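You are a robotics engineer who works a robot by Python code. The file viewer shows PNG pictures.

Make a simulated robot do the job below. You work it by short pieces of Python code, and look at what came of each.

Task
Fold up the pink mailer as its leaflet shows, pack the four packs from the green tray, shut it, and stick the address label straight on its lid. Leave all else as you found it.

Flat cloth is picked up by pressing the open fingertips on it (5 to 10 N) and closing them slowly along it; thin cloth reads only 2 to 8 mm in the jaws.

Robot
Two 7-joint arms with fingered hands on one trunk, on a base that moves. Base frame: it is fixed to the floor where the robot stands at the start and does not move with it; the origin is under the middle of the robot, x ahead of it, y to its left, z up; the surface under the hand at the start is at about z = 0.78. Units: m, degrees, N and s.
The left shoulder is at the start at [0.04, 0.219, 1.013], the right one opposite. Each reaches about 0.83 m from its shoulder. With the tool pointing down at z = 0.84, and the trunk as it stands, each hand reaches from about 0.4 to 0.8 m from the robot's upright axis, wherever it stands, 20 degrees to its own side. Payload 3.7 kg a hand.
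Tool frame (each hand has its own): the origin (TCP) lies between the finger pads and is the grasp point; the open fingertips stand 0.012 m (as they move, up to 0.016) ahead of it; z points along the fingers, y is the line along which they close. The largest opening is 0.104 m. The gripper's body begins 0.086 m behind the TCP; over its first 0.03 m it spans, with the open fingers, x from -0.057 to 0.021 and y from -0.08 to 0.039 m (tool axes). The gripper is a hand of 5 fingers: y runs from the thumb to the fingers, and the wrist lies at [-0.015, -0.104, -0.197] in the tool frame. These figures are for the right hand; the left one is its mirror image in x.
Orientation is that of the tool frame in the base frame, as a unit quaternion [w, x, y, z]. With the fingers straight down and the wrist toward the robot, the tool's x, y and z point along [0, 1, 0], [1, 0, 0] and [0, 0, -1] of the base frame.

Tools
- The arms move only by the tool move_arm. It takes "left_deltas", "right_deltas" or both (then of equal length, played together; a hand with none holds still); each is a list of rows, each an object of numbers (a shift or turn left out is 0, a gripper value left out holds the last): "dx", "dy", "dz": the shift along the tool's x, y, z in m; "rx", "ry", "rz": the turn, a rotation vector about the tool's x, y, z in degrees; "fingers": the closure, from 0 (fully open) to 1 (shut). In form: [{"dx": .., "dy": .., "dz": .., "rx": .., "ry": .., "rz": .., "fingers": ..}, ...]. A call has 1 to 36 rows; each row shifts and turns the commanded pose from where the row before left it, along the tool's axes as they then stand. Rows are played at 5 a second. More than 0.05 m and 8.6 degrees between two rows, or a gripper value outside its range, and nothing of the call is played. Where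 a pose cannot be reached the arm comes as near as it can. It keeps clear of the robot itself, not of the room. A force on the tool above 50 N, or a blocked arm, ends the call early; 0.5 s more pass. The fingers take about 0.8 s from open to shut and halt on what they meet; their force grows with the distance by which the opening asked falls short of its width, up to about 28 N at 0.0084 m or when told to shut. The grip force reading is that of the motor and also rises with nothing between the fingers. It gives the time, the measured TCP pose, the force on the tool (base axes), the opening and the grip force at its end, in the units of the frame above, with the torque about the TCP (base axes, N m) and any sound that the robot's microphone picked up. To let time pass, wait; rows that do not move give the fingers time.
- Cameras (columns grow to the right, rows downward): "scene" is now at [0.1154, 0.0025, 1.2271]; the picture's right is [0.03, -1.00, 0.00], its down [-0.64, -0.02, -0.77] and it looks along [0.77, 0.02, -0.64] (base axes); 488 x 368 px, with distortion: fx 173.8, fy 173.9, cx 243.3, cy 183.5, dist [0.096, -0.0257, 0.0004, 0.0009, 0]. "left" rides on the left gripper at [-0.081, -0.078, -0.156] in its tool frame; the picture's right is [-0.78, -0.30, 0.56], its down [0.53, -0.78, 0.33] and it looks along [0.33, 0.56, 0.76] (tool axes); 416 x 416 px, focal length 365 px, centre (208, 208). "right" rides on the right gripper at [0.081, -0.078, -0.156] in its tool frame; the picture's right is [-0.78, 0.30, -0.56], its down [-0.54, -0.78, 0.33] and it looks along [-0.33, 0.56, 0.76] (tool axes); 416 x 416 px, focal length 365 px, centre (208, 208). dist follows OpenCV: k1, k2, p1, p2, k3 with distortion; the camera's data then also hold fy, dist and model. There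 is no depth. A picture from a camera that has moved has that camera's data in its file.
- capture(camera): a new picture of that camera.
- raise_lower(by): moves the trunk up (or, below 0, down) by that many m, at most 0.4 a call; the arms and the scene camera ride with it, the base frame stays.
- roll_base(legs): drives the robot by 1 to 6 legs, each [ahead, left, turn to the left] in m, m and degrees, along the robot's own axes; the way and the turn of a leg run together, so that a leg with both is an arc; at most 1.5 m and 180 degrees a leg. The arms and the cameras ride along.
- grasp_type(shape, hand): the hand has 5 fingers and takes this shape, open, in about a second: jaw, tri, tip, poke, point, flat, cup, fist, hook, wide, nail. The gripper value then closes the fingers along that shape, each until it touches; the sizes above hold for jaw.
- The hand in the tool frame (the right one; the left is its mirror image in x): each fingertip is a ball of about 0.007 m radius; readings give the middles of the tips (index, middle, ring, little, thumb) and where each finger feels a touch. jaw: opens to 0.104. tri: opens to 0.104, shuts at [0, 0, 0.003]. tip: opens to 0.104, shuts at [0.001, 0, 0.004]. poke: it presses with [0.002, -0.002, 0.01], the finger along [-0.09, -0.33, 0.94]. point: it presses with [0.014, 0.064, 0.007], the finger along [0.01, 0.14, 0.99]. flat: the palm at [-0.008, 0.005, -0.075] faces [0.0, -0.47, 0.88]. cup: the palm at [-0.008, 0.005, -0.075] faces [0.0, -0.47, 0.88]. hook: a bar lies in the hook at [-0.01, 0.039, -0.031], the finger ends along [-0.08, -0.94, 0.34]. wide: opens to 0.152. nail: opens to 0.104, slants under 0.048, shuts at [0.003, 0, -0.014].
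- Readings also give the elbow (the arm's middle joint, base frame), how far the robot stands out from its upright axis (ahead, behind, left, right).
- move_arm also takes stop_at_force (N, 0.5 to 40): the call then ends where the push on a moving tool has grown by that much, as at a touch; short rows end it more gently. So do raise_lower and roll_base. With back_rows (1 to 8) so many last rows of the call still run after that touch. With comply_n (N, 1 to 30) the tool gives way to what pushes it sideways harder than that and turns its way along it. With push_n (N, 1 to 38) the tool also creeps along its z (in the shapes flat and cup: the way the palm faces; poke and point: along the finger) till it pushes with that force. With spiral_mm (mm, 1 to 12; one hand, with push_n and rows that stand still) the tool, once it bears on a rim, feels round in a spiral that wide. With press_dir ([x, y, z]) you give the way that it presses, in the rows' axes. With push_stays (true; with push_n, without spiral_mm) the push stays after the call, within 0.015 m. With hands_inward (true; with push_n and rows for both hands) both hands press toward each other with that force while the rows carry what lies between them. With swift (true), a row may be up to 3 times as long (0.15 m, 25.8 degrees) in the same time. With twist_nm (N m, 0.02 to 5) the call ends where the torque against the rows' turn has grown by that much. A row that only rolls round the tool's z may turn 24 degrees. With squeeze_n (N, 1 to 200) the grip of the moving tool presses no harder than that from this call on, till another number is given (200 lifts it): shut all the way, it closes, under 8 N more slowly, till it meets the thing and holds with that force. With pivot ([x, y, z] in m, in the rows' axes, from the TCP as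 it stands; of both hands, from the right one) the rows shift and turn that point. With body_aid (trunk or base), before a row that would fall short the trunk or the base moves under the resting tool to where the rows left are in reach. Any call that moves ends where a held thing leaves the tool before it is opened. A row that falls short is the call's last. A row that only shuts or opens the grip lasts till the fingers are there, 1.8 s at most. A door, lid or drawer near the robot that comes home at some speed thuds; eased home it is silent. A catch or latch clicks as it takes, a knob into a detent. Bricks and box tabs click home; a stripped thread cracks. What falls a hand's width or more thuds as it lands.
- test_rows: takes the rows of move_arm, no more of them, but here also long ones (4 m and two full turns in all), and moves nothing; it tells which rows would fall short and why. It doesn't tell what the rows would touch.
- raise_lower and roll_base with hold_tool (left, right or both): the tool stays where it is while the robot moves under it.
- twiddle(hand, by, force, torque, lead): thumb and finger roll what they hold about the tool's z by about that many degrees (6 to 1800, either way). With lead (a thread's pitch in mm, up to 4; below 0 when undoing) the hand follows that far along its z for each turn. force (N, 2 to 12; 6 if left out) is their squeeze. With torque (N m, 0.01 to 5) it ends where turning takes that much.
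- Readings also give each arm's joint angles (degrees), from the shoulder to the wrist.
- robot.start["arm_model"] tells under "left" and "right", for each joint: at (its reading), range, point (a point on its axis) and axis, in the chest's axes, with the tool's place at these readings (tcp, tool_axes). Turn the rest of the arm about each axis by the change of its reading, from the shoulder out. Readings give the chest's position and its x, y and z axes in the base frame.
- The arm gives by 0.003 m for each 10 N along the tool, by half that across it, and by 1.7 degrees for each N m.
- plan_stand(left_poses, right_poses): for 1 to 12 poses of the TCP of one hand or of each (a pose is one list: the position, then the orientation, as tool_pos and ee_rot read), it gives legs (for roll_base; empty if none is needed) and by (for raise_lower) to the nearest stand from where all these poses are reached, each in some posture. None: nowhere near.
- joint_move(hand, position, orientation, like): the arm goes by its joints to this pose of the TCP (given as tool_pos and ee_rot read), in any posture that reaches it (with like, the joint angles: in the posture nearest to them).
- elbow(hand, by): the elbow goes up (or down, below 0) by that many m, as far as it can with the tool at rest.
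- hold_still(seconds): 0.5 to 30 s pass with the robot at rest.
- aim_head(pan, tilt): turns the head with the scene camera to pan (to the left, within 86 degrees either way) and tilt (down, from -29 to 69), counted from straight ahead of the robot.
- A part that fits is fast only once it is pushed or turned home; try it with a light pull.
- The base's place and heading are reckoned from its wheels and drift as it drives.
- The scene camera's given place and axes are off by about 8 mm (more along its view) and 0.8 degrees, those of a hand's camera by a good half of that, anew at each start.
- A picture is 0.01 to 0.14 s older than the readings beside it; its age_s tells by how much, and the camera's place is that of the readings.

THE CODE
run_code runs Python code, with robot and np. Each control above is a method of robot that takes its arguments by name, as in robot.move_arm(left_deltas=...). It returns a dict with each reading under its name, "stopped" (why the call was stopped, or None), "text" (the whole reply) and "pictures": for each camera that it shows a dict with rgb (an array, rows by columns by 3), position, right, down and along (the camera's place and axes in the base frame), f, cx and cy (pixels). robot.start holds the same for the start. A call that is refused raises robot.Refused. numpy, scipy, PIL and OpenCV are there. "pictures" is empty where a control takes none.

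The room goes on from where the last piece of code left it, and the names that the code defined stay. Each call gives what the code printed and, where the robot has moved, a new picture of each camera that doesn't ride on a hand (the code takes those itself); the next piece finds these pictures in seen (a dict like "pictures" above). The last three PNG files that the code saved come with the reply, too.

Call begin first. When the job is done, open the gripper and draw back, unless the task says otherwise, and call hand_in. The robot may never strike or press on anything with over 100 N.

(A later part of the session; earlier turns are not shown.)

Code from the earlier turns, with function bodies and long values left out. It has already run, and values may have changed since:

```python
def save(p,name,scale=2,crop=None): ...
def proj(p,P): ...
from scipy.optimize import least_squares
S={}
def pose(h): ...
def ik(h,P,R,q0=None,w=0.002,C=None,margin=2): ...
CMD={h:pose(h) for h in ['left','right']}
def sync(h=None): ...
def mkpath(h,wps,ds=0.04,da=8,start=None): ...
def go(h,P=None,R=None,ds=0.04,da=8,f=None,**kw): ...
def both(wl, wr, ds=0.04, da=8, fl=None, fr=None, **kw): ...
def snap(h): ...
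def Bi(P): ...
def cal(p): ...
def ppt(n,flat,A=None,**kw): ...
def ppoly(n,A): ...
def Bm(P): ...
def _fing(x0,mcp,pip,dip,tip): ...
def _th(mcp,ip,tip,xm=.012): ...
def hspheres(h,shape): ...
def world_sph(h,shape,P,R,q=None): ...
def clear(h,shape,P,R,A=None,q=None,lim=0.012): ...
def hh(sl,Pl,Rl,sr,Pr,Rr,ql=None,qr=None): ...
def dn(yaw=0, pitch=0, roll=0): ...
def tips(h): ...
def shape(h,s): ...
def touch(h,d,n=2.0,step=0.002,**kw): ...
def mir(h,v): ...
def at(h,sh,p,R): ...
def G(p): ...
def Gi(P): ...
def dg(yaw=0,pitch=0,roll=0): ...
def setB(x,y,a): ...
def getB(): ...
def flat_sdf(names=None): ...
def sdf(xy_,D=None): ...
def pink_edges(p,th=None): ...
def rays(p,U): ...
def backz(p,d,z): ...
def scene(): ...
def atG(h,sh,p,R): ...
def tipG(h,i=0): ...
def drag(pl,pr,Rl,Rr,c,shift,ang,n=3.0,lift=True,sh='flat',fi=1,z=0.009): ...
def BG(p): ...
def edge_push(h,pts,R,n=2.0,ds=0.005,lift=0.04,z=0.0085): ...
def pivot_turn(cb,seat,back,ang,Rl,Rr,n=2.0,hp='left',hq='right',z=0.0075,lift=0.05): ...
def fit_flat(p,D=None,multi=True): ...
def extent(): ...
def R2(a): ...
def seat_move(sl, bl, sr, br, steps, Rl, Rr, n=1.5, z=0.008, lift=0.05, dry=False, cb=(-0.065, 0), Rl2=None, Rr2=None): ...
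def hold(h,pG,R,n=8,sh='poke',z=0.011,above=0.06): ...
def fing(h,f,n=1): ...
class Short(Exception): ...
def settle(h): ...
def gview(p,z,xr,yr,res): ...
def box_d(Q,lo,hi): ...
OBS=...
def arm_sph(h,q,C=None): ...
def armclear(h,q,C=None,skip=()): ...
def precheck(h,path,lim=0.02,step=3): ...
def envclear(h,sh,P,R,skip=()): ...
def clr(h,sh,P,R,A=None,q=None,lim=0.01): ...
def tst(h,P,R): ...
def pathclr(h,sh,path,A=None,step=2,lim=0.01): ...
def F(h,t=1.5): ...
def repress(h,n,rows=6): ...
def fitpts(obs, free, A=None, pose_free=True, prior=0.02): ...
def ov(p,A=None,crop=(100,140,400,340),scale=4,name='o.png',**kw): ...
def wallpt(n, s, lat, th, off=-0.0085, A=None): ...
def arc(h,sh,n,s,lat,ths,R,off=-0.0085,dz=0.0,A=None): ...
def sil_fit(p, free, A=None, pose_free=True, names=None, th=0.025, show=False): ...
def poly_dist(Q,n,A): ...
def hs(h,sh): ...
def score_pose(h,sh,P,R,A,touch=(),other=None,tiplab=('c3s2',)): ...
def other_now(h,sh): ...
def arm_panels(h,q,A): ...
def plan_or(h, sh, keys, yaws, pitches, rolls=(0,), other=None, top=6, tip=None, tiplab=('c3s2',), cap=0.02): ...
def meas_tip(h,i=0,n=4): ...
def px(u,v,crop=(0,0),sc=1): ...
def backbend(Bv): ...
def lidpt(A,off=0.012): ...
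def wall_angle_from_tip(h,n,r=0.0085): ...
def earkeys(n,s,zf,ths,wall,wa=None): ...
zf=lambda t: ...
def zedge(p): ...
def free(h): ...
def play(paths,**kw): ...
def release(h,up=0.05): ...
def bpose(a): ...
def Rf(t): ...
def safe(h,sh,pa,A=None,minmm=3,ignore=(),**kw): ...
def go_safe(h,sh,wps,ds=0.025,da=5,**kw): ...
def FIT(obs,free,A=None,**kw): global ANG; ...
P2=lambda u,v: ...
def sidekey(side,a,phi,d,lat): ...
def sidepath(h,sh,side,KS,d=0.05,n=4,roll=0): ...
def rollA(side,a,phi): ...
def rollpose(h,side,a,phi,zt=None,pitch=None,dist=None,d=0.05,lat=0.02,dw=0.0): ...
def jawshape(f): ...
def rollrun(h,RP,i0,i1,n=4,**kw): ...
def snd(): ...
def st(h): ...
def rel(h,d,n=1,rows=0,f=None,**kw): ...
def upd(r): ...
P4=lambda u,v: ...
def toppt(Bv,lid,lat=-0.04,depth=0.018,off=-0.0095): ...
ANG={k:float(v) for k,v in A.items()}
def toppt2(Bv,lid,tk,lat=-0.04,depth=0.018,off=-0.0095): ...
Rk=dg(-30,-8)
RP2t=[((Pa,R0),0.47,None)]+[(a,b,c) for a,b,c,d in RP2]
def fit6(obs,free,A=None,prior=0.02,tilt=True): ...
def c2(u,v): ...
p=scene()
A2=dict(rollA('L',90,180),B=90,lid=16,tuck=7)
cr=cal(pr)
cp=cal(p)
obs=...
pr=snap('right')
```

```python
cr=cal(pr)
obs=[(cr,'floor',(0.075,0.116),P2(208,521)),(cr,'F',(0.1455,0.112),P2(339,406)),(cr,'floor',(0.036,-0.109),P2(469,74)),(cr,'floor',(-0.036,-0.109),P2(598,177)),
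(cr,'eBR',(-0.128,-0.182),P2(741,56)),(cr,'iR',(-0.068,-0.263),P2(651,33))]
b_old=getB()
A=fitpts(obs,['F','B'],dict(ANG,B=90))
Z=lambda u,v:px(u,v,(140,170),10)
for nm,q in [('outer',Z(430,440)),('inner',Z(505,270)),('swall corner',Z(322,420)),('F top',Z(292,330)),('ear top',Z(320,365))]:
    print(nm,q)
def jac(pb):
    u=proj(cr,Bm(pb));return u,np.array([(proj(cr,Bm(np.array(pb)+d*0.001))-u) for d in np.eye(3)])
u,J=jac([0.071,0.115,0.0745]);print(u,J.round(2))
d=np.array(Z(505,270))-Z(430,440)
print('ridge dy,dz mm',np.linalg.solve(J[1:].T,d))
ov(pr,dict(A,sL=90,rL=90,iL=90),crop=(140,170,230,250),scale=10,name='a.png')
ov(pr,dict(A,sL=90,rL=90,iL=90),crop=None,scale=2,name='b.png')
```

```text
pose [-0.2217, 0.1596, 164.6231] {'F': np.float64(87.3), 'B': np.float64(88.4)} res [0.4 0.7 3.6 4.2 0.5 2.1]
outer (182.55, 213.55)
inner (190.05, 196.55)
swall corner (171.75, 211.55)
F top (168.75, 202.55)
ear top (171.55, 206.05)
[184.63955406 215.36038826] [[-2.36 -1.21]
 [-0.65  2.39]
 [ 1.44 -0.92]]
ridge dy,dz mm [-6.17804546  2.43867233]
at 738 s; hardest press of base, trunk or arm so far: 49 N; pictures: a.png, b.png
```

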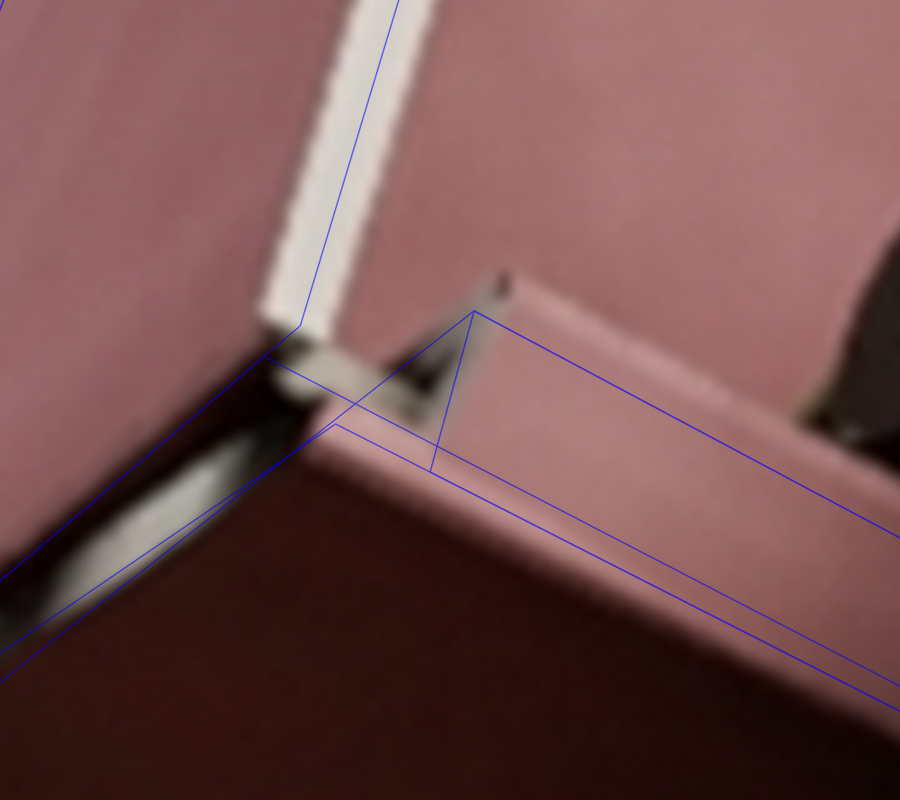

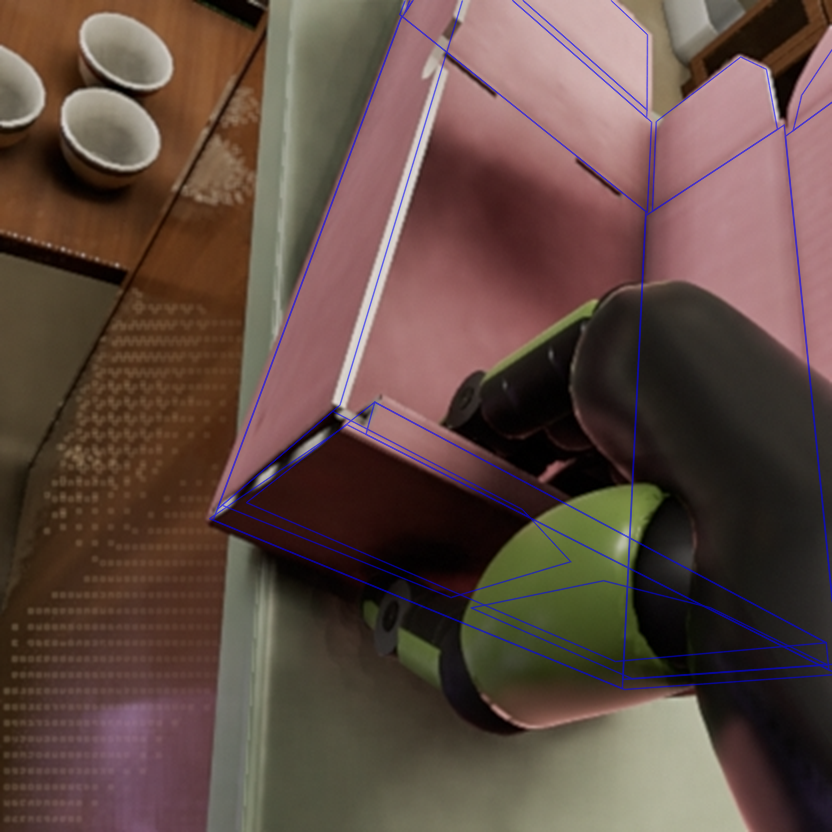

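```python
b_new=getB();setB(*b_old)
rel('right',[0,0,0.005],n=2,rows=1);st('right')
go('left',*at('left','point',[-0.06,-0.04,0.266],Rk),ds=0.01,quiet=True)
go('left',*at('left','point',[-0.085,-0.04,0.275],Rk),ds=0.01,quiet=True)
go('left',*at('left','point',[-0.10,-0.04,0.31],Rk),ds=0.01,quiet=True)
setB(*b_new)
ANG=dict({k:float(v) for k,v in A.items()},sL=90,rL=70,iL=110,lid=5,tuck=3,B=86)
p=scene();pr=snap('right')
ov(p,crop=(120,110,280,280),scale=6,name='a.png');ov(pr,crop=None,scale=2,name='b.png')
oth=other_now('right',jawshape(0.9))
for X in (0.066,0.058):
  keys=[(np.array([X,0.1095,0.0835]),ANG,('rL','iL','sL','eFL','F'))]
  for sh in ('point','poke'):
    print(X,sh);o=plan_or('left',sh,keys,[-90,-75,-60,-45,-30,-15],[10,25,40,55,70],other=oth,top=4)
```

```text
[0.0307 0.1099 0.0213] gap 0.0114 grip 16.2 F [0.4 2.5 4.8] []
0.066 point
(-30, 70, 0) clear 10 other c3s2 0 arm (0.081, 'table') 0.168 F [5.0, 61.0, -63.0, 98.0, 45.0, 59.0, -5.0]
(-15, 70, 0) clear 10 other c3s2 0 arm (0.098, 'table') 0.184 F [-17.0, 50.0, -40.0, 105.0, 48.0, 51.0, -19.0]
(-15, 55, 0) clear 9 other c3s2 0 arm (0.118, 'table') 0.195 F [47.0, 68.0, -121.0, 120.0, -89.0, -68.0, 137.0]
(-30, 55, 0) clear 9 other c3s2 0 arm (0.103, 'table') 0.179 F [10.0, 73.0, -69.0, 112.0, 59.0, 44.0, -14.0]
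0.066 poke
(-30, 70, 0) clear 12 other c3s2 0 arm (0.115, 'table') 0.151 F [5.0, 65.0, -59.0, 111.0, 52.0, 50.0, -11.0]
(-45, 70, 0) clear 12 F c4s1 0 arm (0.098, 'table') 0.125 F [24.0, 67.0, -75.0, 103.0, 38.0, 56.0, 10.0]
(-15, 70, 0) clear 11 other c3s2 0 arm (0.124, 'table') 0.163 F [-23.0, 46.0, -27.0, 117.0, 47.0, 36.0, -21.0]
(-15, 55, 0) clear 9 other c0s0 0 arm (0.138, 'table') 0.166 F [-31.0, 37.0, -9.0, 129.0, 53.0, 4.0, -28.0]
0.058 point
(-15, 70, 0) clear 5 other c3s2 0 arm (0.092, 'table') 0.176 F [-16.0, 49.0, -40.0, 104.0, 48.0, 50.0, -19.0]
(-15, 55, 0) clear 5 other c3s2 0 arm (0.112, 'table') 0.187 F [48.0, 67.0, -120.0, 120.0, -88.0, -68.0, 136.0]
(-30, 55, 0) clear 4 other c3s2 0 arm (0.097, 'table') 0.171 F [10.0, 72.0, -67.0, 112.0, 59.0, 42.0, -13.0]
(-30, 70, 0) clear 4 F c0s0 0 arm (0.075, 'table') 0.160 F [6.0, 60.0, -62.0, 97.0, 45.0, 57.0, -5.0]
0.058 poke
(-15, 70, 0) clear 5 F c4s1 0 arm (0.119, 'table') 0.155 F [-22.0, 46.0, -27.0, 117.0, 47.0, 35.0, -22.0]
(-30, 70, 0) clear 5 F c4s1 0 arm (0.11, 'table') 0.143 F [5.0, 64.0, -58.0, 111.0, 52.0, 49.0, -11.0]
(-45, 70, 0) clear 4 F c4s1 0 arm (0.092, 'table') 0.117 F [25.0, 66.0, -75.0, 102.0, 38.0, 55.0, 11.0]
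(-15, 55, 0) clear 1 other c0s0 0 arm (0.134, 'table') 0.158 F [-29.0, 35.0, -10.0, 128.0, 54.0, 3.0, -29.0]
at 743 s; hardest press of base, trunk or arm so far: 49 N; pictures: scene, a.png, b.png
```

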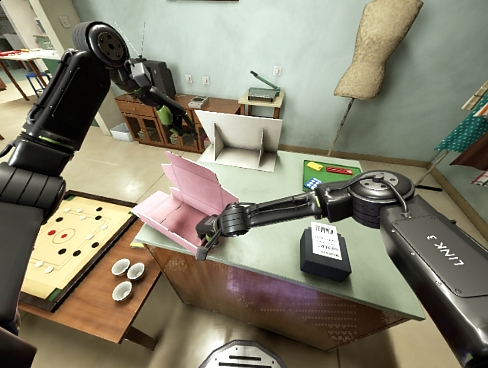

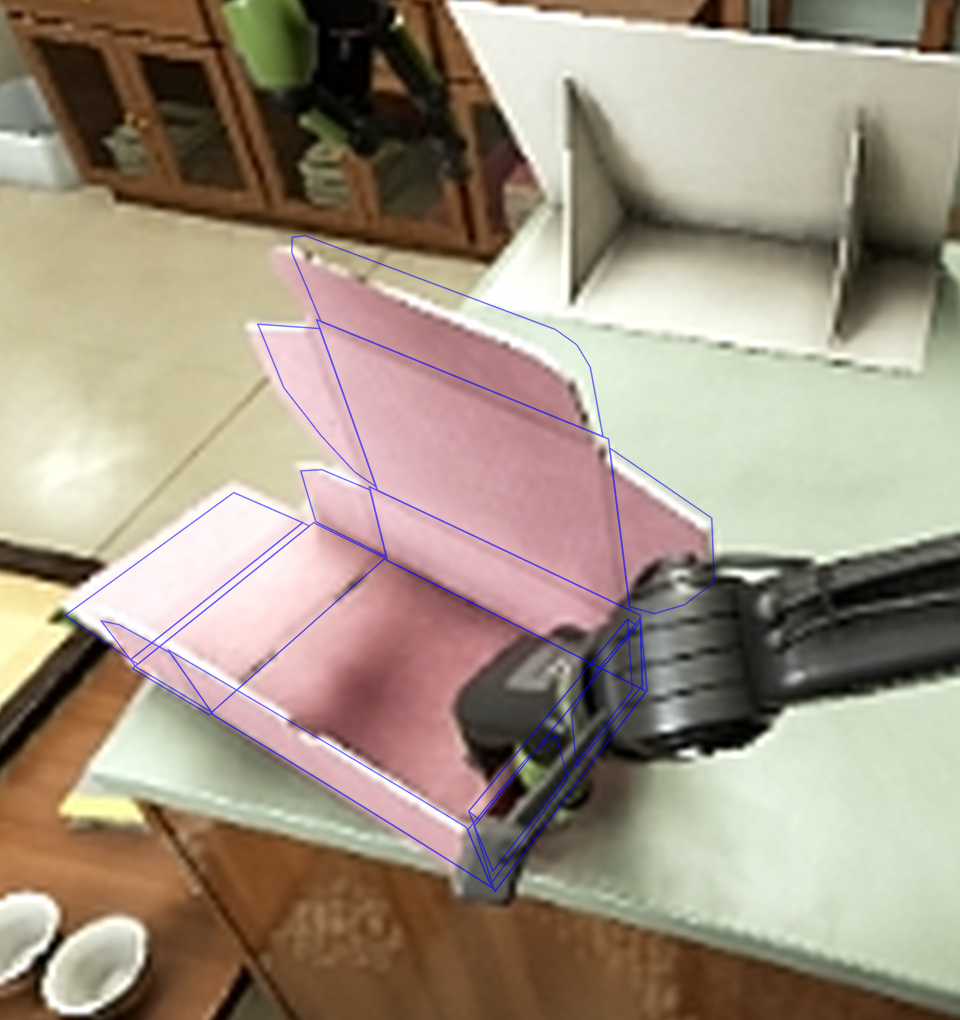

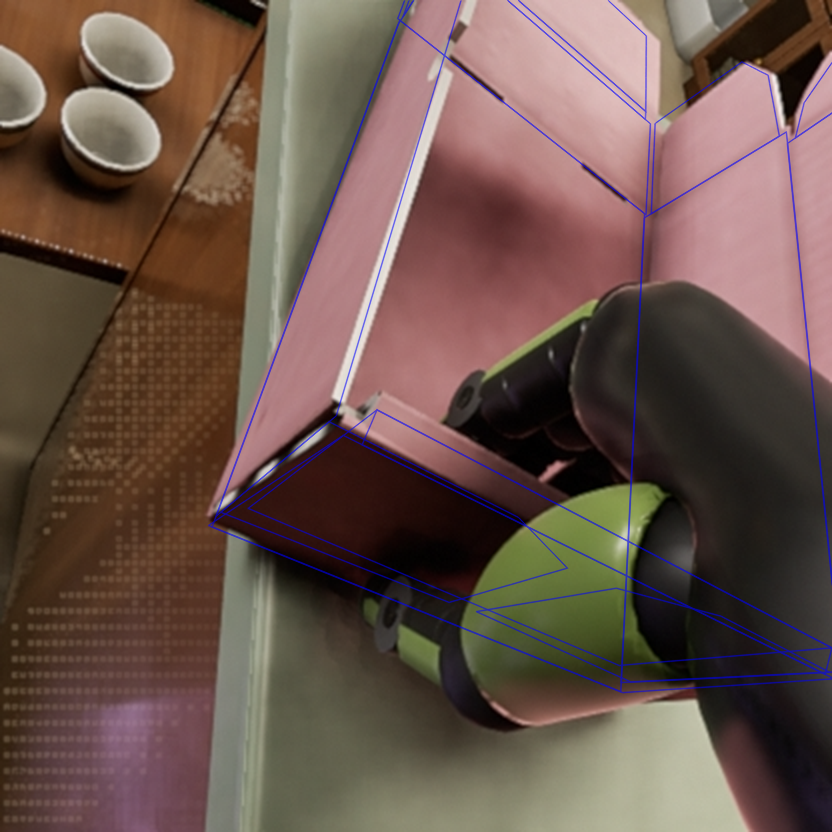

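```python
keys=[(np.array([0.063,0.1095,0.0835]),ANG,('rL','iL','sL','eFL','F'))]
for yw in (-60,-45,-30,-15):
  for pt in (40,50,60,70):
    R=dg(yw,pt);P,_=at('left','poke',keys[0][0],R);q,e1,e2=ik('left',P,R,q0=[5,65,-59,111,52,50,-11],w=0.02,margin=1)
    print(yw,pt,hh('poke',P,R,jawshape(0.9),*pose('right'),q,S['right_joint angles']),clr('left','poke',P,R,lim=0.004).get('F'),round(e1,4),round(e2,1),q.round().tolist())
```

```text
-60 40 (-3, 'c0s0', 'palm') None 0.0 0.0 [51.0, 74.0, -85.0, 111.0, -4.0, 31.0, 61.0]
-60 50 (4, 'c0s0', 'palm') None 0.0 0.0 [40.0, 72.0, -77.0, 105.0, 8.0, 41.0, 47.0]
-60 60 (10, 'c0s0', 'palm') None 0.0 0.0 [34.0, 68.0, -74.0, 99.0, 15.0, 52.0, 38.0]
-60 70 (15, 'c1s0', 'palm') None 0.0 0.0 [30.0, 63.0, -73.0, 92.0, 20.0, 63.0, 33.0]
-45 40 (-1, 'c0s0', 'palm') None 0.0 0.0 [38.0, 78.0, -77.0, 121.0, 29.0, 15.0, 28.0]
-45 50 (7, 'c0s0', 'palm') None 0.0 0.0 [25.0, 76.0, -67.0, 116.0, 34.0, 28.0, 19.0]
-45 60 (14, 'c0s0', 'palm') None 0.0 0.0 [20.0, 71.0, -66.0, 110.0, 35.0, 41.0, 15.0]
-45 70 (17, 'c3s2', 'c4s0') None 0.0 0.0 [18.0, 66.0, -66.0, 102.0, 34.0, 54.0, 13.0]
-30 40 (2, 'c0s0', 'palm') None 0.0001 0.1 [24.0, 78.0, -67.0, 130.0, 111.0, 18.0, -55.0]
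-30 50 (10, 'c0s0', 'palm') None 0.0 0.0 [6.0, 74.0, -54.0, 125.0, 77.0, 25.0, -28.0]
-30 60 (17, 'c3s2', 'c4s0') None 0.0 0.0 [5.0, 70.0, -57.0, 119.0, 61.0, 37.0, -17.0]
-30 70 (17, 'c3s2', 'c4s0') None 0.0 0.0 [5.0, 65.0, -59.0, 111.0, 52.0, 50.0, -11.0]
-15 40 (4, 'c0s0', 'palm') None 0.0001 0.0 [24.0, 74.0, -73.0, 137.0, 132.0, 41.0, -78.0]
-15 50 (12, 'c0s0', 'palm') None 0.0 0.0 [9.0, 70.0, -64.0, 132.0, 107.0, 42.0, -62.0]
-15 60 (17, 'c3s2', 'c4s0') None 0.0 0.0 [-1.0, 65.0, -56.0, 125.0, 85.0, 45.0, -48.0]
-15 70 (17, 'c3s2', 'c4s0') None 0.0 0.0 [-4.0, 59.0, -54.0, 117.0, 68.0, 52.0, -36.0]
at 743 s; hardest press of base, trunk or arm so far: 49 N; pictures: none, as the robot has not moved
```

```python
def hhpath(h,sh,pa,sho,step=2):
    o='right' if h=='left' else 'left';w=(999,)
    for i in list(range(0,len(pa),step))+[len(pa)-1]:
        c=hh(sh,*pa[i],sho,*pose(o),None,S[o+'_joint angles']) if h=='left' else hh(sho,*pose(o),sh,*pa[i],S[o+'_joint angles'],None)
        if c[0]<w[0]:w=(*c,i)
    return w
go_safe('left','point',[at('left','point',[0.0,-0.07,0.33],Rk)])
shape('left','poke');sync('left')
Rp=dg(-45,55)
wps=[at('left','poke',[0.05,-0.06,0.24],dg(-50,25)),at('left','poke',[0.08,0.03,0.14],Rp),at('left','poke',[0.085,0.09,0.10],Rp),at('left','poke',[0.063,0.1095,0.092],Rp)]
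pa=mkpath('left',wps,ds=0.025,da=5);print(len(pa),hhpath('left','poke',pa,jawshape(0.9)),pathclr('left','poke',pa))
go_safe('left','poke',wps[:2]);go_safe('left','poke',wps[2:],ds=0.012)
st('left');print(S['left_joint angles'],Bi(tips('left')[0]).round(4))
pr=snap('right');pl=snap('left');ov(pr,crop=None,scale=2,name='b.png');ov(pl,crop=None,scale=2,name='c.png')
```

```text
20 (12, 'c0s0', 'palm', 19) {'rL': (9, 'c3s2', 19), 'iL': (9, 'c3s2', 19)}
[0.0639 0.1072 0.0918] gap 0.0 grip 0.1 F [-0.1 -0.2 -0.2] []
[-17.0, 38.9, -0.2, 113.7, 127.7, -41.9, -89.5] [0.0627 0.1099 0.0902]
at 753 s; hardest press of base, trunk or arm so far: 49 N; pictures: scene, b.png, c.png
```

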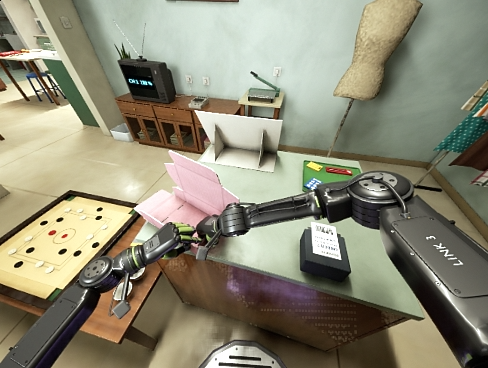

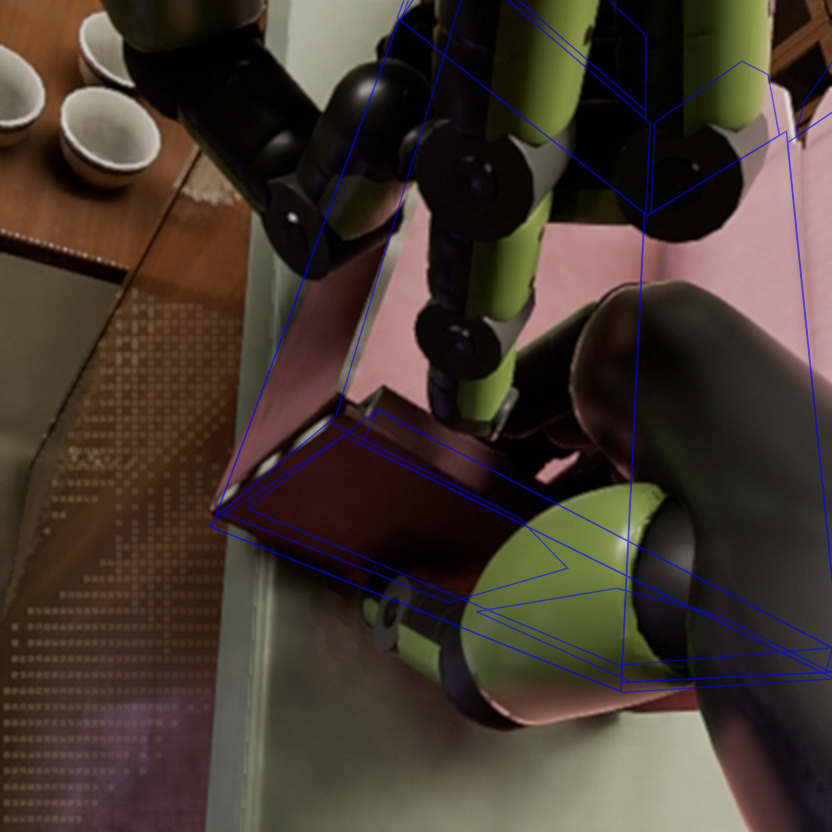

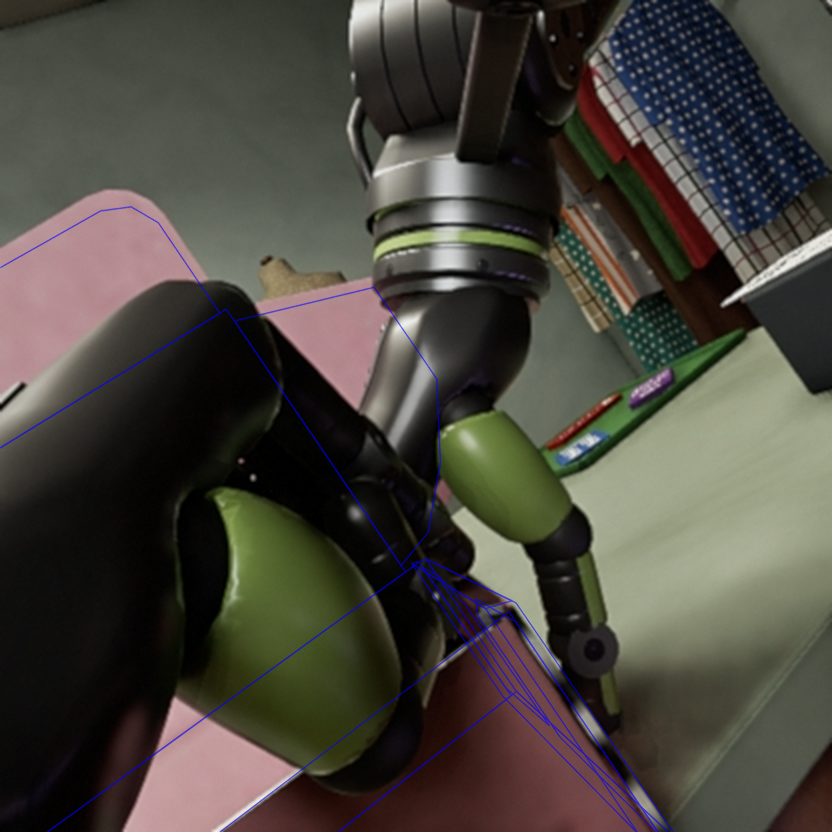

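```python
save(pl,'a.png',9,(190,250,300,350))
cr=cal(pr);cl=cal(pl)
def tri(obs):
    f=lambda x:np.concatenate([proj(p,Bm(x))-np.array(u) for p,u in obs])
    s=least_squares(f,[0.07,0.11,0.07],x_scale=0.001);return s.x.round(4),f(s.x).round(1)
print('bottom',tri([(cr,P2(212,510)),(cl,P2(668,826))]))
print('ridge inner',tri([(cr,P2(383,388)),(cl,P2(482,604))]))
print('wall top',tri([(cr,P2(345,418)),(cl,P2(514,610))]))
print('tip',tri([(cr,P2(468,402)),(cl,P2(452,553))]))
st('right');print(S['right_fingertips'],Bi(tips('right')).round(4))
```

```text
bottom (array([0.0773, 0.114 , 0.0086]), array([-0.8,  0.8, -1.1,  0.2]))
ridge inner (array([0.0726, 0.1067, 0.0783]), array([-1.8,  2. , -3.7, -0.2]))
wall top (array([0.0758, 0.1123, 0.0728]), array([-1.4,  1.5, -2.8, -0. ]))
tip (array([0.0622, 0.1093, 0.091 ]), array([-1.2,  1.3, -2.7, -0.3]))
[0.0278 0.1125 0.0216] gap 0.0104 grip 15.7 F [ 0.4 -0.   4.7] []
[[0.0059, 0.0089, 0.0028], [-0.01, 0.012, 0.0029], [-0.0282, 0.0116, 0.0007], [-0.0435, 0.012, -0.0122], [0.0004, -0.0099, 0.0019]] [[ 0.0326  0.1029  0.0188]
 [ 0.0164  0.1018  0.0186]
 [-0.0016  0.1044  0.0208]
 [-0.0168  0.1059  0.0336]
 [ 0.0295  0.1222  0.0198]]
at 753 s; hardest press of base, trunk or arm so far: 49 N; pictures: a.png
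```

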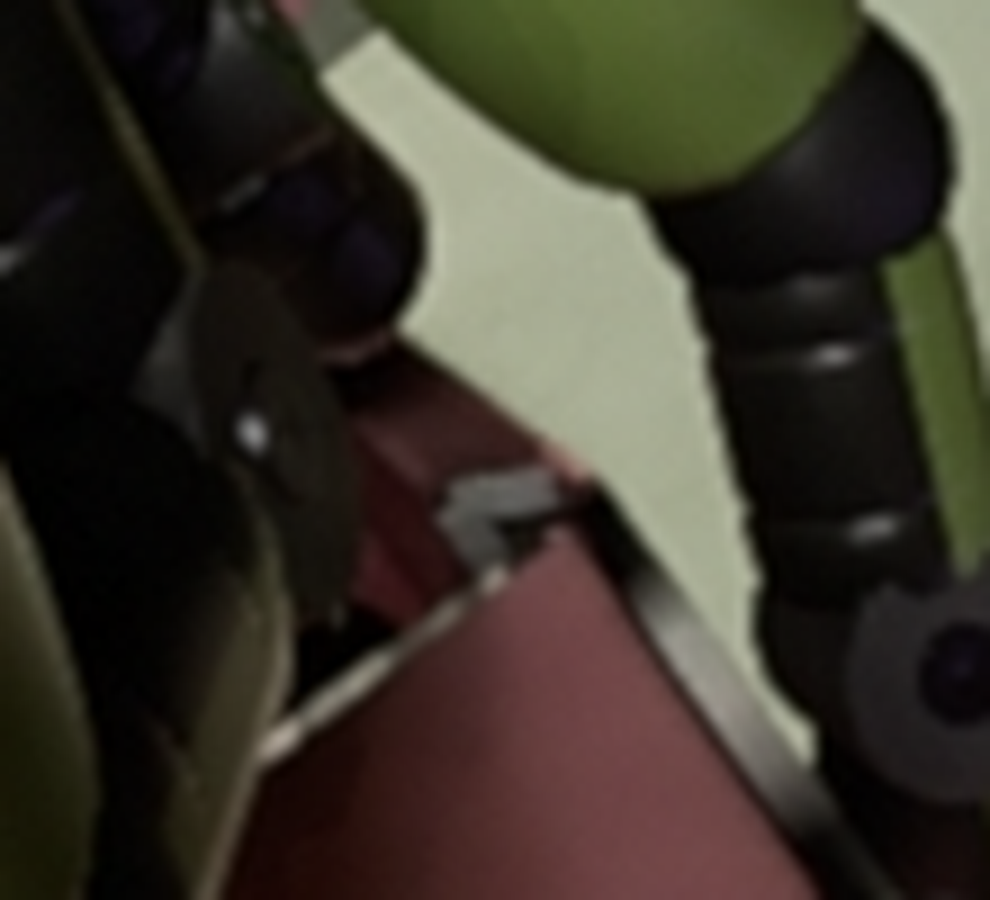

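```python
rel('right',[0,0,0.002],rows=1);st('right')
dG=G([0.02,-0.005,0])-G([0,0,0])
both([(CMD['left'][0]+dG,None)],[(CMD['right'][0]+dG,None)],ds=0.005,quiet=True)
b=getB();setB(b[0]+0.02,b[1]-0.005,b[2])
pr=snap('right');pl=snap('left');save(pl,'a.png',9,(190,250,300,350));ov(pr,crop=None,scale=2,name='b.png');st('right')
```

```text
[0.0278 0.1125 0.0219] gap 0.0104 grip 16.3 F [-0.5  0.   2.2] []
[0.029  0.114  0.0213] gap 0.0105 grip 16.6 F [ 0.2 -1.   1.4] []
at 756 s; hardest press of base, trunk or arm so far: 49 N; pictures: scene, a.png, b.png
```

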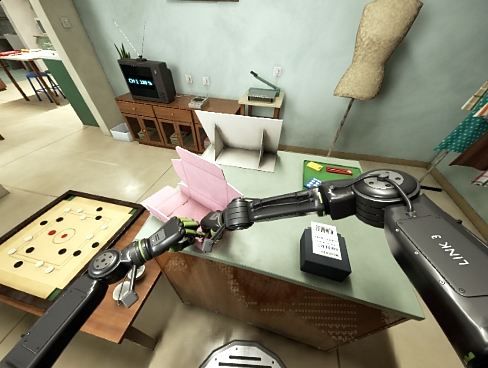

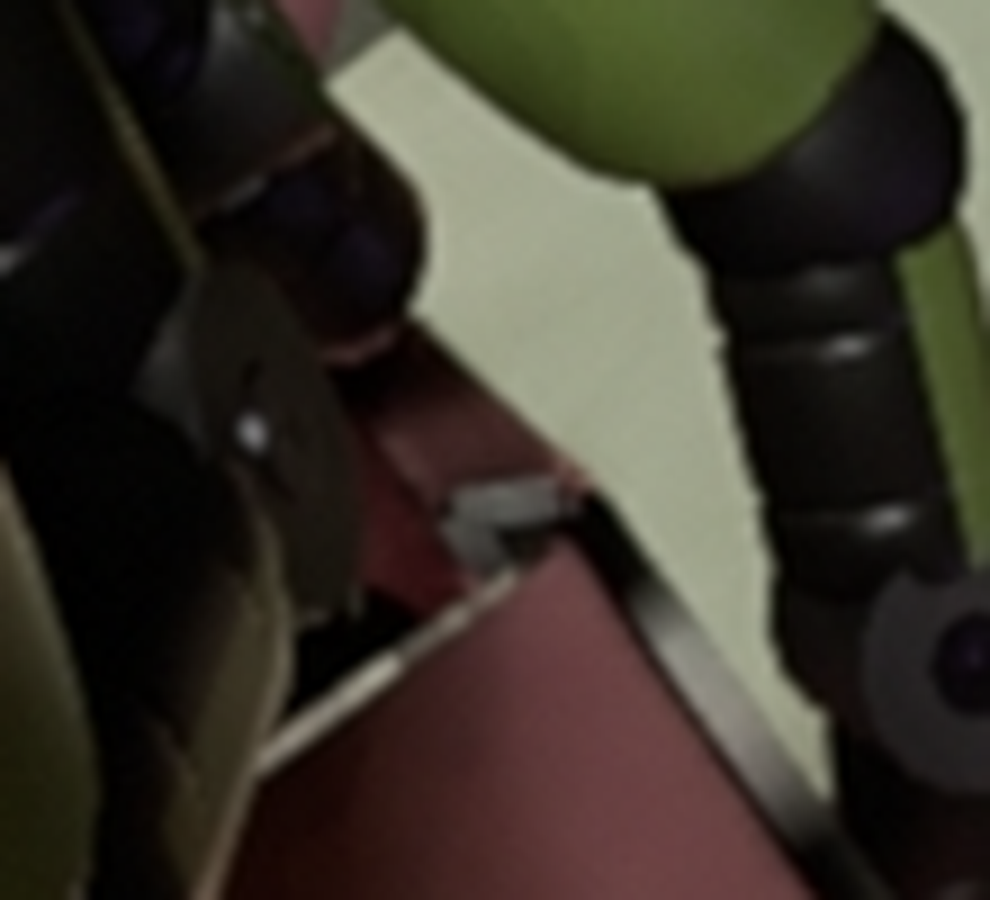

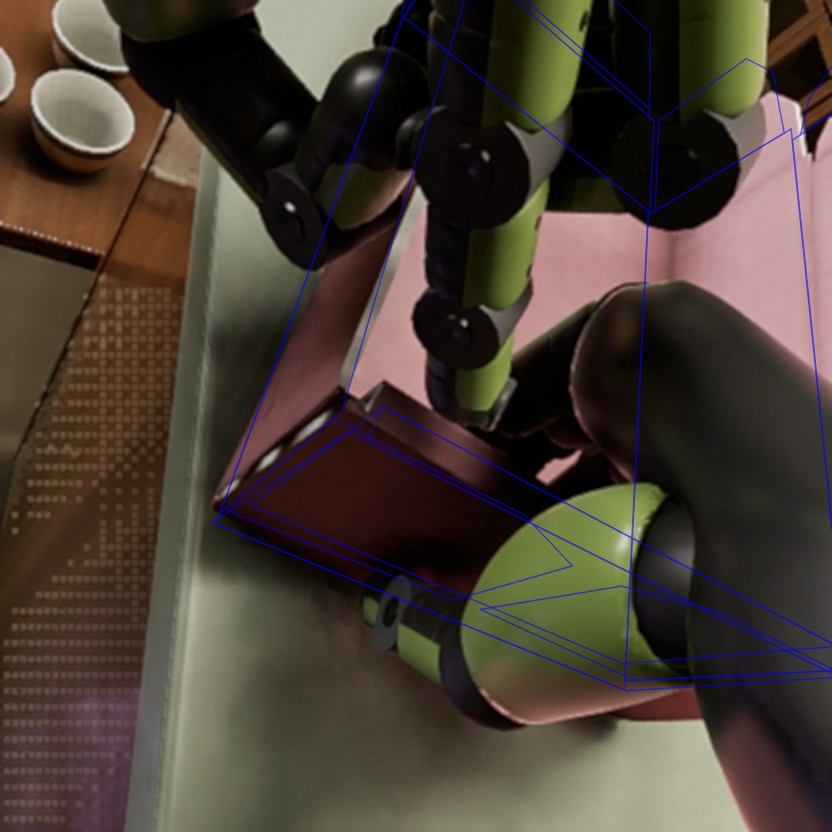

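```python
rel('left',[0,-0.001,0],rows=0)
upd(robot.move_arm(right_deltas=[{'fingers':1.0}],squeeze_n=11));st('right')
r=touch('left',[0,0,-0.012],n=2.5,step=0.002,quiet=True);st('left');print(Bi(tips('left')[0]).round(4))
ims=[]
for i in range(4):
    rel('left',[0,0,-0.002],n=1,rows=1);st('left');print('   tip',Bi(tips('left')[0]).round(4),S['right_finger_gap'])
    pl=snap('left');ims.append(pl['rgb'][260:330,220:290])
    if snd(): break
save(np.hstack(ims),'a.png',6)
```

```text
[0.0291 0.114  0.0214] gap 0.0105 grip 11.3 F [0.4 0.1 0.9] []
[0.0643 0.1064 0.0824] gap 0.0 grip 0.0 F [0.9 0.7 1.6] []
[0.0623 0.1106 0.0817]
[0.065  0.1063 0.0822] gap 0.0 grip 0.1 F [2.5 0.1 3.5] []
   tip [0.063  0.1104 0.0815] 0.0099
[0.0643 0.1072 0.0812] gap 0.0 grip 0.0 F [1.1 0.7 5.5] []
   tip [0.0617 0.1105 0.0803] 0.0098
[0.0648 0.1071 0.0807] gap 0.0 grip 0.1 F [0.8 1.7 8.7] []
   tip [0.0618 0.1102 0.0805] 0.0098
[0.0637 0.1075 0.0807] gap 0.0 grip 0.1 F [-0.4  1.9 12.2] []
   tip [0.0626 0.1119 0.0796] 0.0097
at 764 s; hardest press of base, trunk or arm so far: 49 N; pictures: scene, a.png
```

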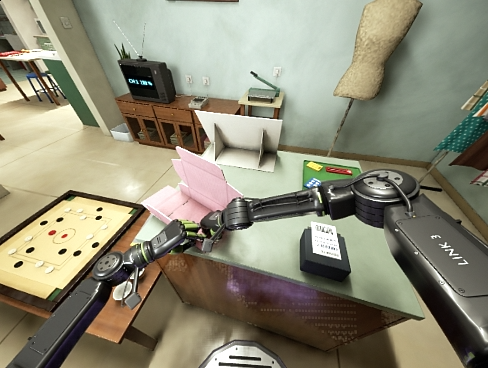

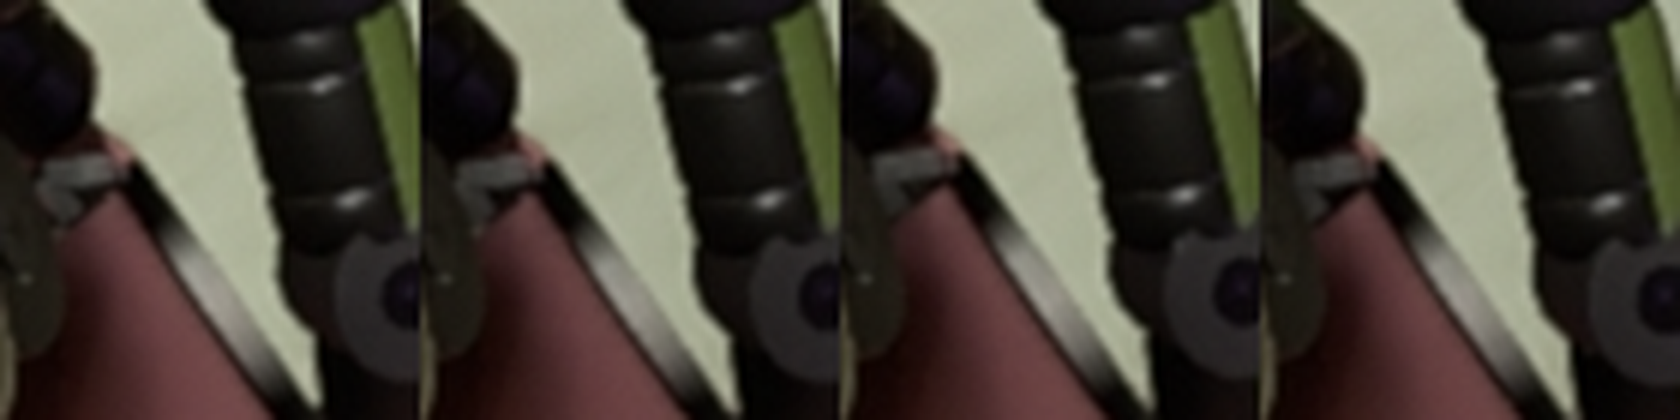

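```python
ims=[]
for i in range(4):
    rel('left',[0,-0.001,-0.002],n=1,rows=1);st('left');print('   tip',Bi(tips('left')[0]).round(4),S['right_finger_gap'],S['left_touch'])
    pl=snap('left');ims.append(pl['rgb'][260:330,210:280])
    if snd() or S['left_ft_force'][2]>23: break
save(np.hstack(ims),'a.png',6)
pr=snap('right');save(pr,'b.png',2)
```

```text
[0.0654 0.1055 0.0801] gap 0.0 grip 0.0 F [-0.4  2.5 12.3] []
   tip [0.0614 0.1105 0.0804] 0.0101 [[0.0001, -0.0013, 0.0059], None, None, None, None]
[0.0654 0.1052 0.0801] gap 0.0 grip 0.1 F [-0.3  4.2 15.9] []
   tip [0.0628 0.109  0.0794] 0.0101 [[-0.0018, -0.0017, 0.005], None, None, None, None]
[0.0667 0.1058 0.0784] gap 0.0 grip 0.1 F [ 0.3  5.  17.8] []
   tip [0.0625 0.1095 0.0793] 0.0101 [[-0.0017, -0.0003, 0.0058], None, None, None, None]
   NOTE t=769.1: heard: click, click
[0.0658 0.1042 0.0785] gap 0.0 grip 0.1 F [ 0.3  5.5 23.8] ['heard: click, click']
   tip [0.0626 0.108  0.0789] 0.0104 [[-0.0011, -0.0012, 0.0057], None, None, None, None]
at 770 s; hardest press of base, trunk or arm so far: 49 N; pictures: scene, a.png, b.png
```

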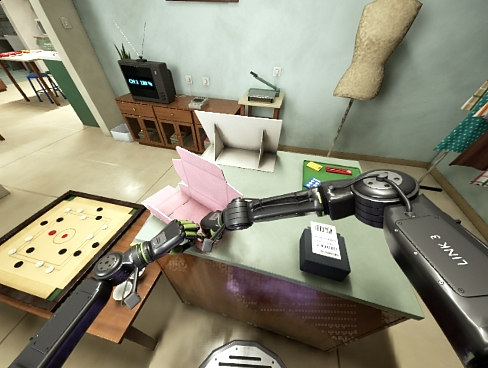

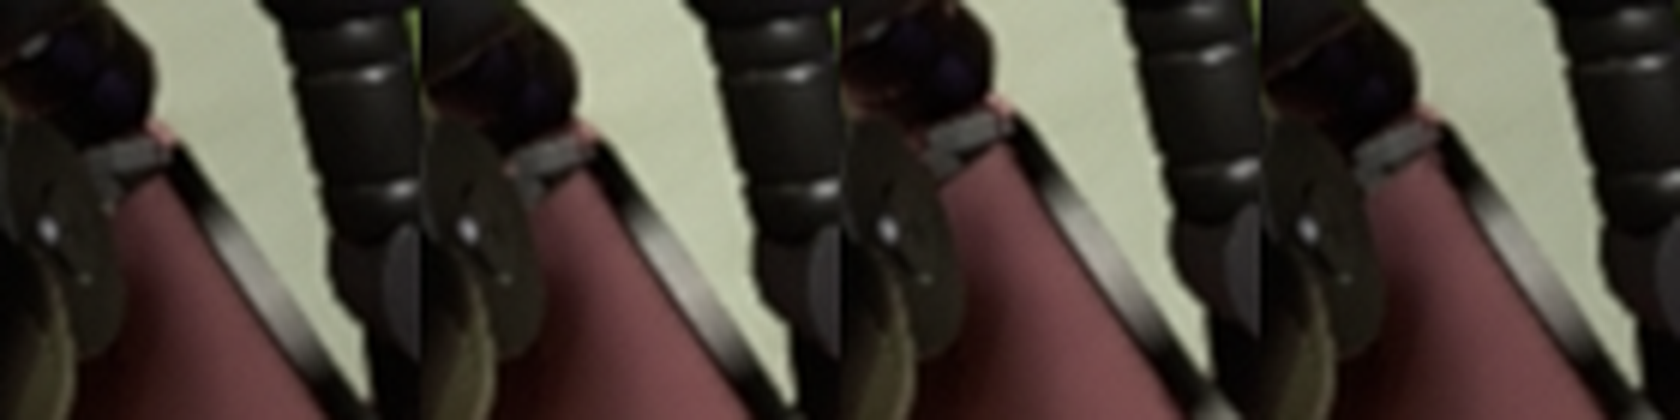

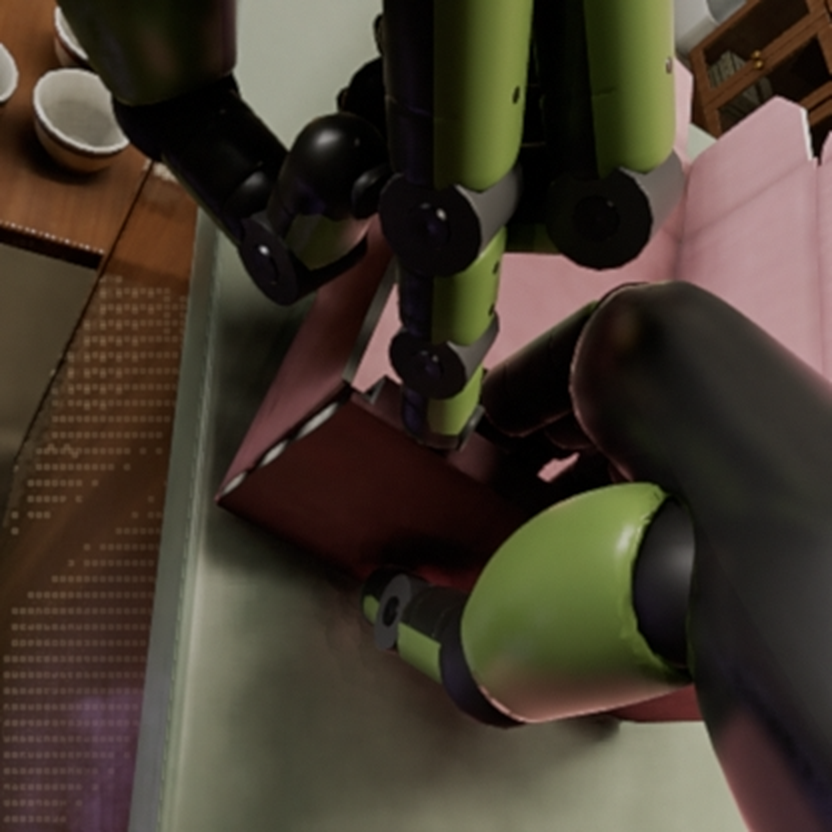

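```python
rel('left',[0,0.003,0.016],n=4);sync('left')
rel('left',[0.02,-0.02,0.03],n=2)
upd(robot.move_arm(right_deltas=[{'fingers':0.88},{'fingers':0.8},{'fingers':0.75}]));st('right')
pl=snap('left');pr=snap('right');p=scene()
save(pl,'a.png',2);save(pr,'b.png',2)
print(OBS)
```

```text
[0.0278 0.114  0.0211] gap 0.0278 grip 0.0 F [-0.6 -0.4 -0.6] []
{'disp': ([-0.29, -0.37, 0], [-0.125, -0.243, 0.085]), 'table': ([-0.31, -0.565, -0.78], [0.41, 0.327, 0]), 'leaf': ([0.195, -0.1, 0], [0.41, 0.33, 0.27]), 'tray': ([0.085, -0.55, 0], [0.35, -0.255, 0.022])}
at 775 s; hardest press of base, trunk or arm so far: 49 N; pictures: scene, a.png, b.png
```

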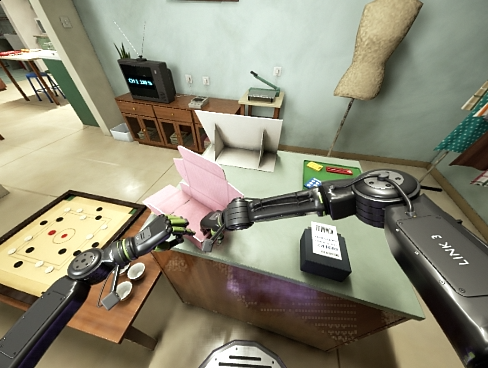

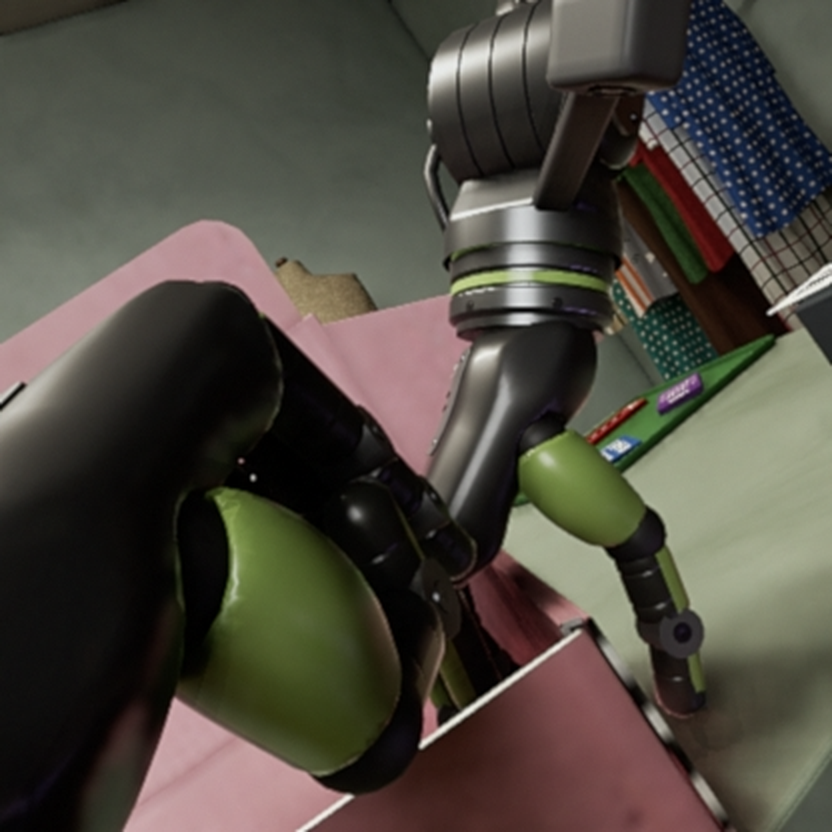

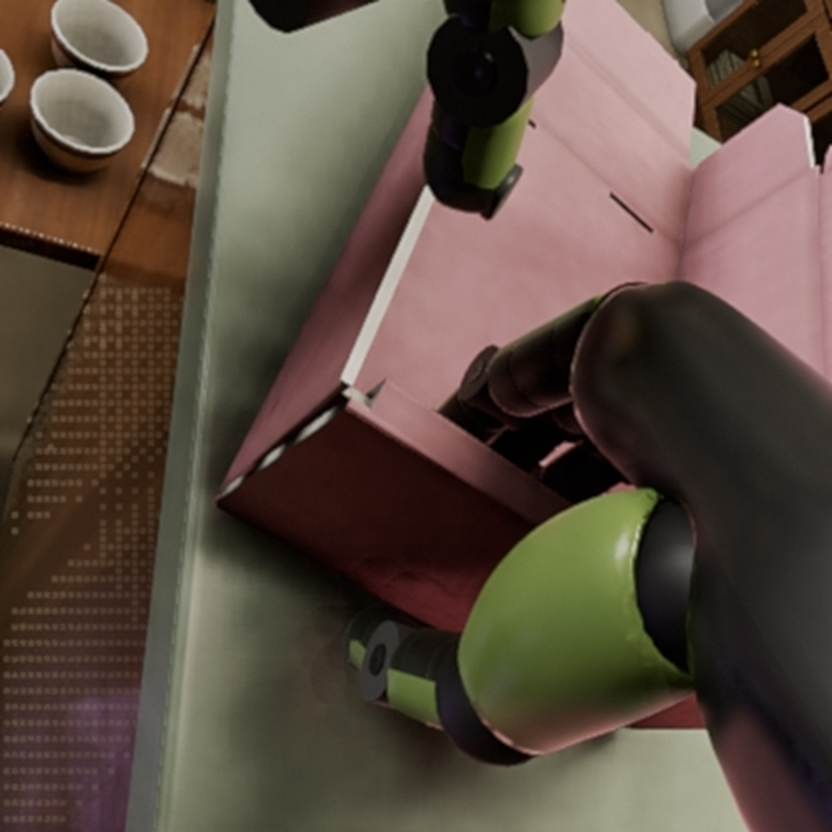

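```python
cr=cal(pr);cp=cal(p);cl=cal(pl)
ANG.update(sL=90,rL=90,iL=90,tuck=15)
obs=[(cr,'floor',(0.075,0.116),P2(217,502)),(cr,'F',(0.1455,0.112),P2(346,383)),(cr,'floor',(-0.036,-0.109),P2(631,212)),
(cr,'eBR',(-0.128,-0.182),P2(780,103)),(cr,'iR',(-0.068,-0.263),P2(695,82))]
FIT(obs,['F','B'])
ov(p,crop=(120,110,280,280),scale=6,name='a.png')
b_now=getB().copy()
print(Gi(np.array(S['chest position'])), S['robot x, y, heading'])
import time
def evalR(bp,top=3):
    setB(*bp);A0=dict(ANG);print('=== ',bp)
    a=bp[2]-180
    print('eFR');ks=earkeys('eFR',0.05,zf,[0,30,60,90,115],'F')
    for sh in('poke','point'): print(sh);plan_or('left',sh,ks,[a-90,a-75,a-60,a-45,a-30],[10,25,40,55],top=top)
    ANG['eFR']=80
    print('eBR');ks=earkeys('eBR',0.05,zf,[0,30,60,90,115],'B')
    for sh in('poke','point'): print(sh);plan_or('left',sh,ks,[a-135,a-120,a-105,a-90,a-75],[10,25,40,55],top=top)
    ANG.update(A0);setB(*b_now)
t0=time.time();evalR((-0.17,0.17,215));print(time.time()-t0)
```

```text
pose [-0.1915, 0.1486, 158.488] {'F': np.float64(86.9), 'B': np.float64(91.4)} res [0.5 0.8 3.  0.7 1.5]
[-0.65400257 -0.15858234  0.3687    ] [0.0062, 0.1872, -6.7]
===  (-0.17, 0.17, 215)
eFR
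poke
(-10, 55, 0) clear -1 eFR c0s0 0 arm (0.074, 'table') 0.075 iR [-16.0, 28.0, 11.0, 100.0, 127.0, -26.0, -97.0]
(-25, 55, 0) clear -4 eFR c0s1 0 arm (0.072, 'table') 0.046 iR [-9.0, 34.0, 9.0, 89.0, 132.0, -45.0, -98.0]
(-55, 55, 0) clear -6 eFR c0s1 0 arm (0.062, 'table') 0.040 iR [18.0, 40.0, -5.0, 56.0, 133.0, -85.0, -101.0]
point
(-10, 40, 0) clear 5 eFR c3s1 4 arm (0.065, 'table') 0.099 iR [-24.0, 44.0, 6.0, 104.0, 121.0, -16.0, -82.0]
(-25, 40, 0) clear 4 iR c0s1 1 arm (0.058, 'table') 0.075 iR [-14.0, 45.0, 7.0, 90.0, 126.0, -40.0, -89.0]
(-10, 25, 0) clear 3 eFR c3s1 0 arm (0.086, 'table') 0.132 iR [-13.0, 79.0, -24.0, 112.0, 148.0, 8.0, -81.0]
eBR
poke
(-40, 40, 0) clear -8 eBR c3s0 0 arm (0.088, 'table') 0.078 iR [16.0, 44.0, -6.0, 70.0, 121.0, -61.0, -86.0]
(-40, 25, 0) clear -12 wR palm 3 arm (0.099, 'table') 0.078 wR [21.0, 50.0, -16.0, 77.0, 108.0, -57.0, -69.0]
(-40, 10, 0) clear -14 wR palm 2 arm (0.105, 'table') 0.042 wR [30.0, 51.0, -24.0, 80.0, 91.0, -63.0, -52.0]
point
(-40, 25, 0) clear -5 eBR c3s0 0 arm (0.08, 'table') 0.109 iR [17.0, 52.0, -11.0, 70.0, 113.0, -62.0, -80.0]
(-40, 10, 0) clear -13 wR palm 4 arm (0.101, 'table') 0.093 wR [24.0, 57.0, -20.0, 77.0, 99.0, -64.0, -61.0]
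19.17842698097229
at 775 s; hardest press of base, trunk or arm so far: 49 N; pictures: a.png
```

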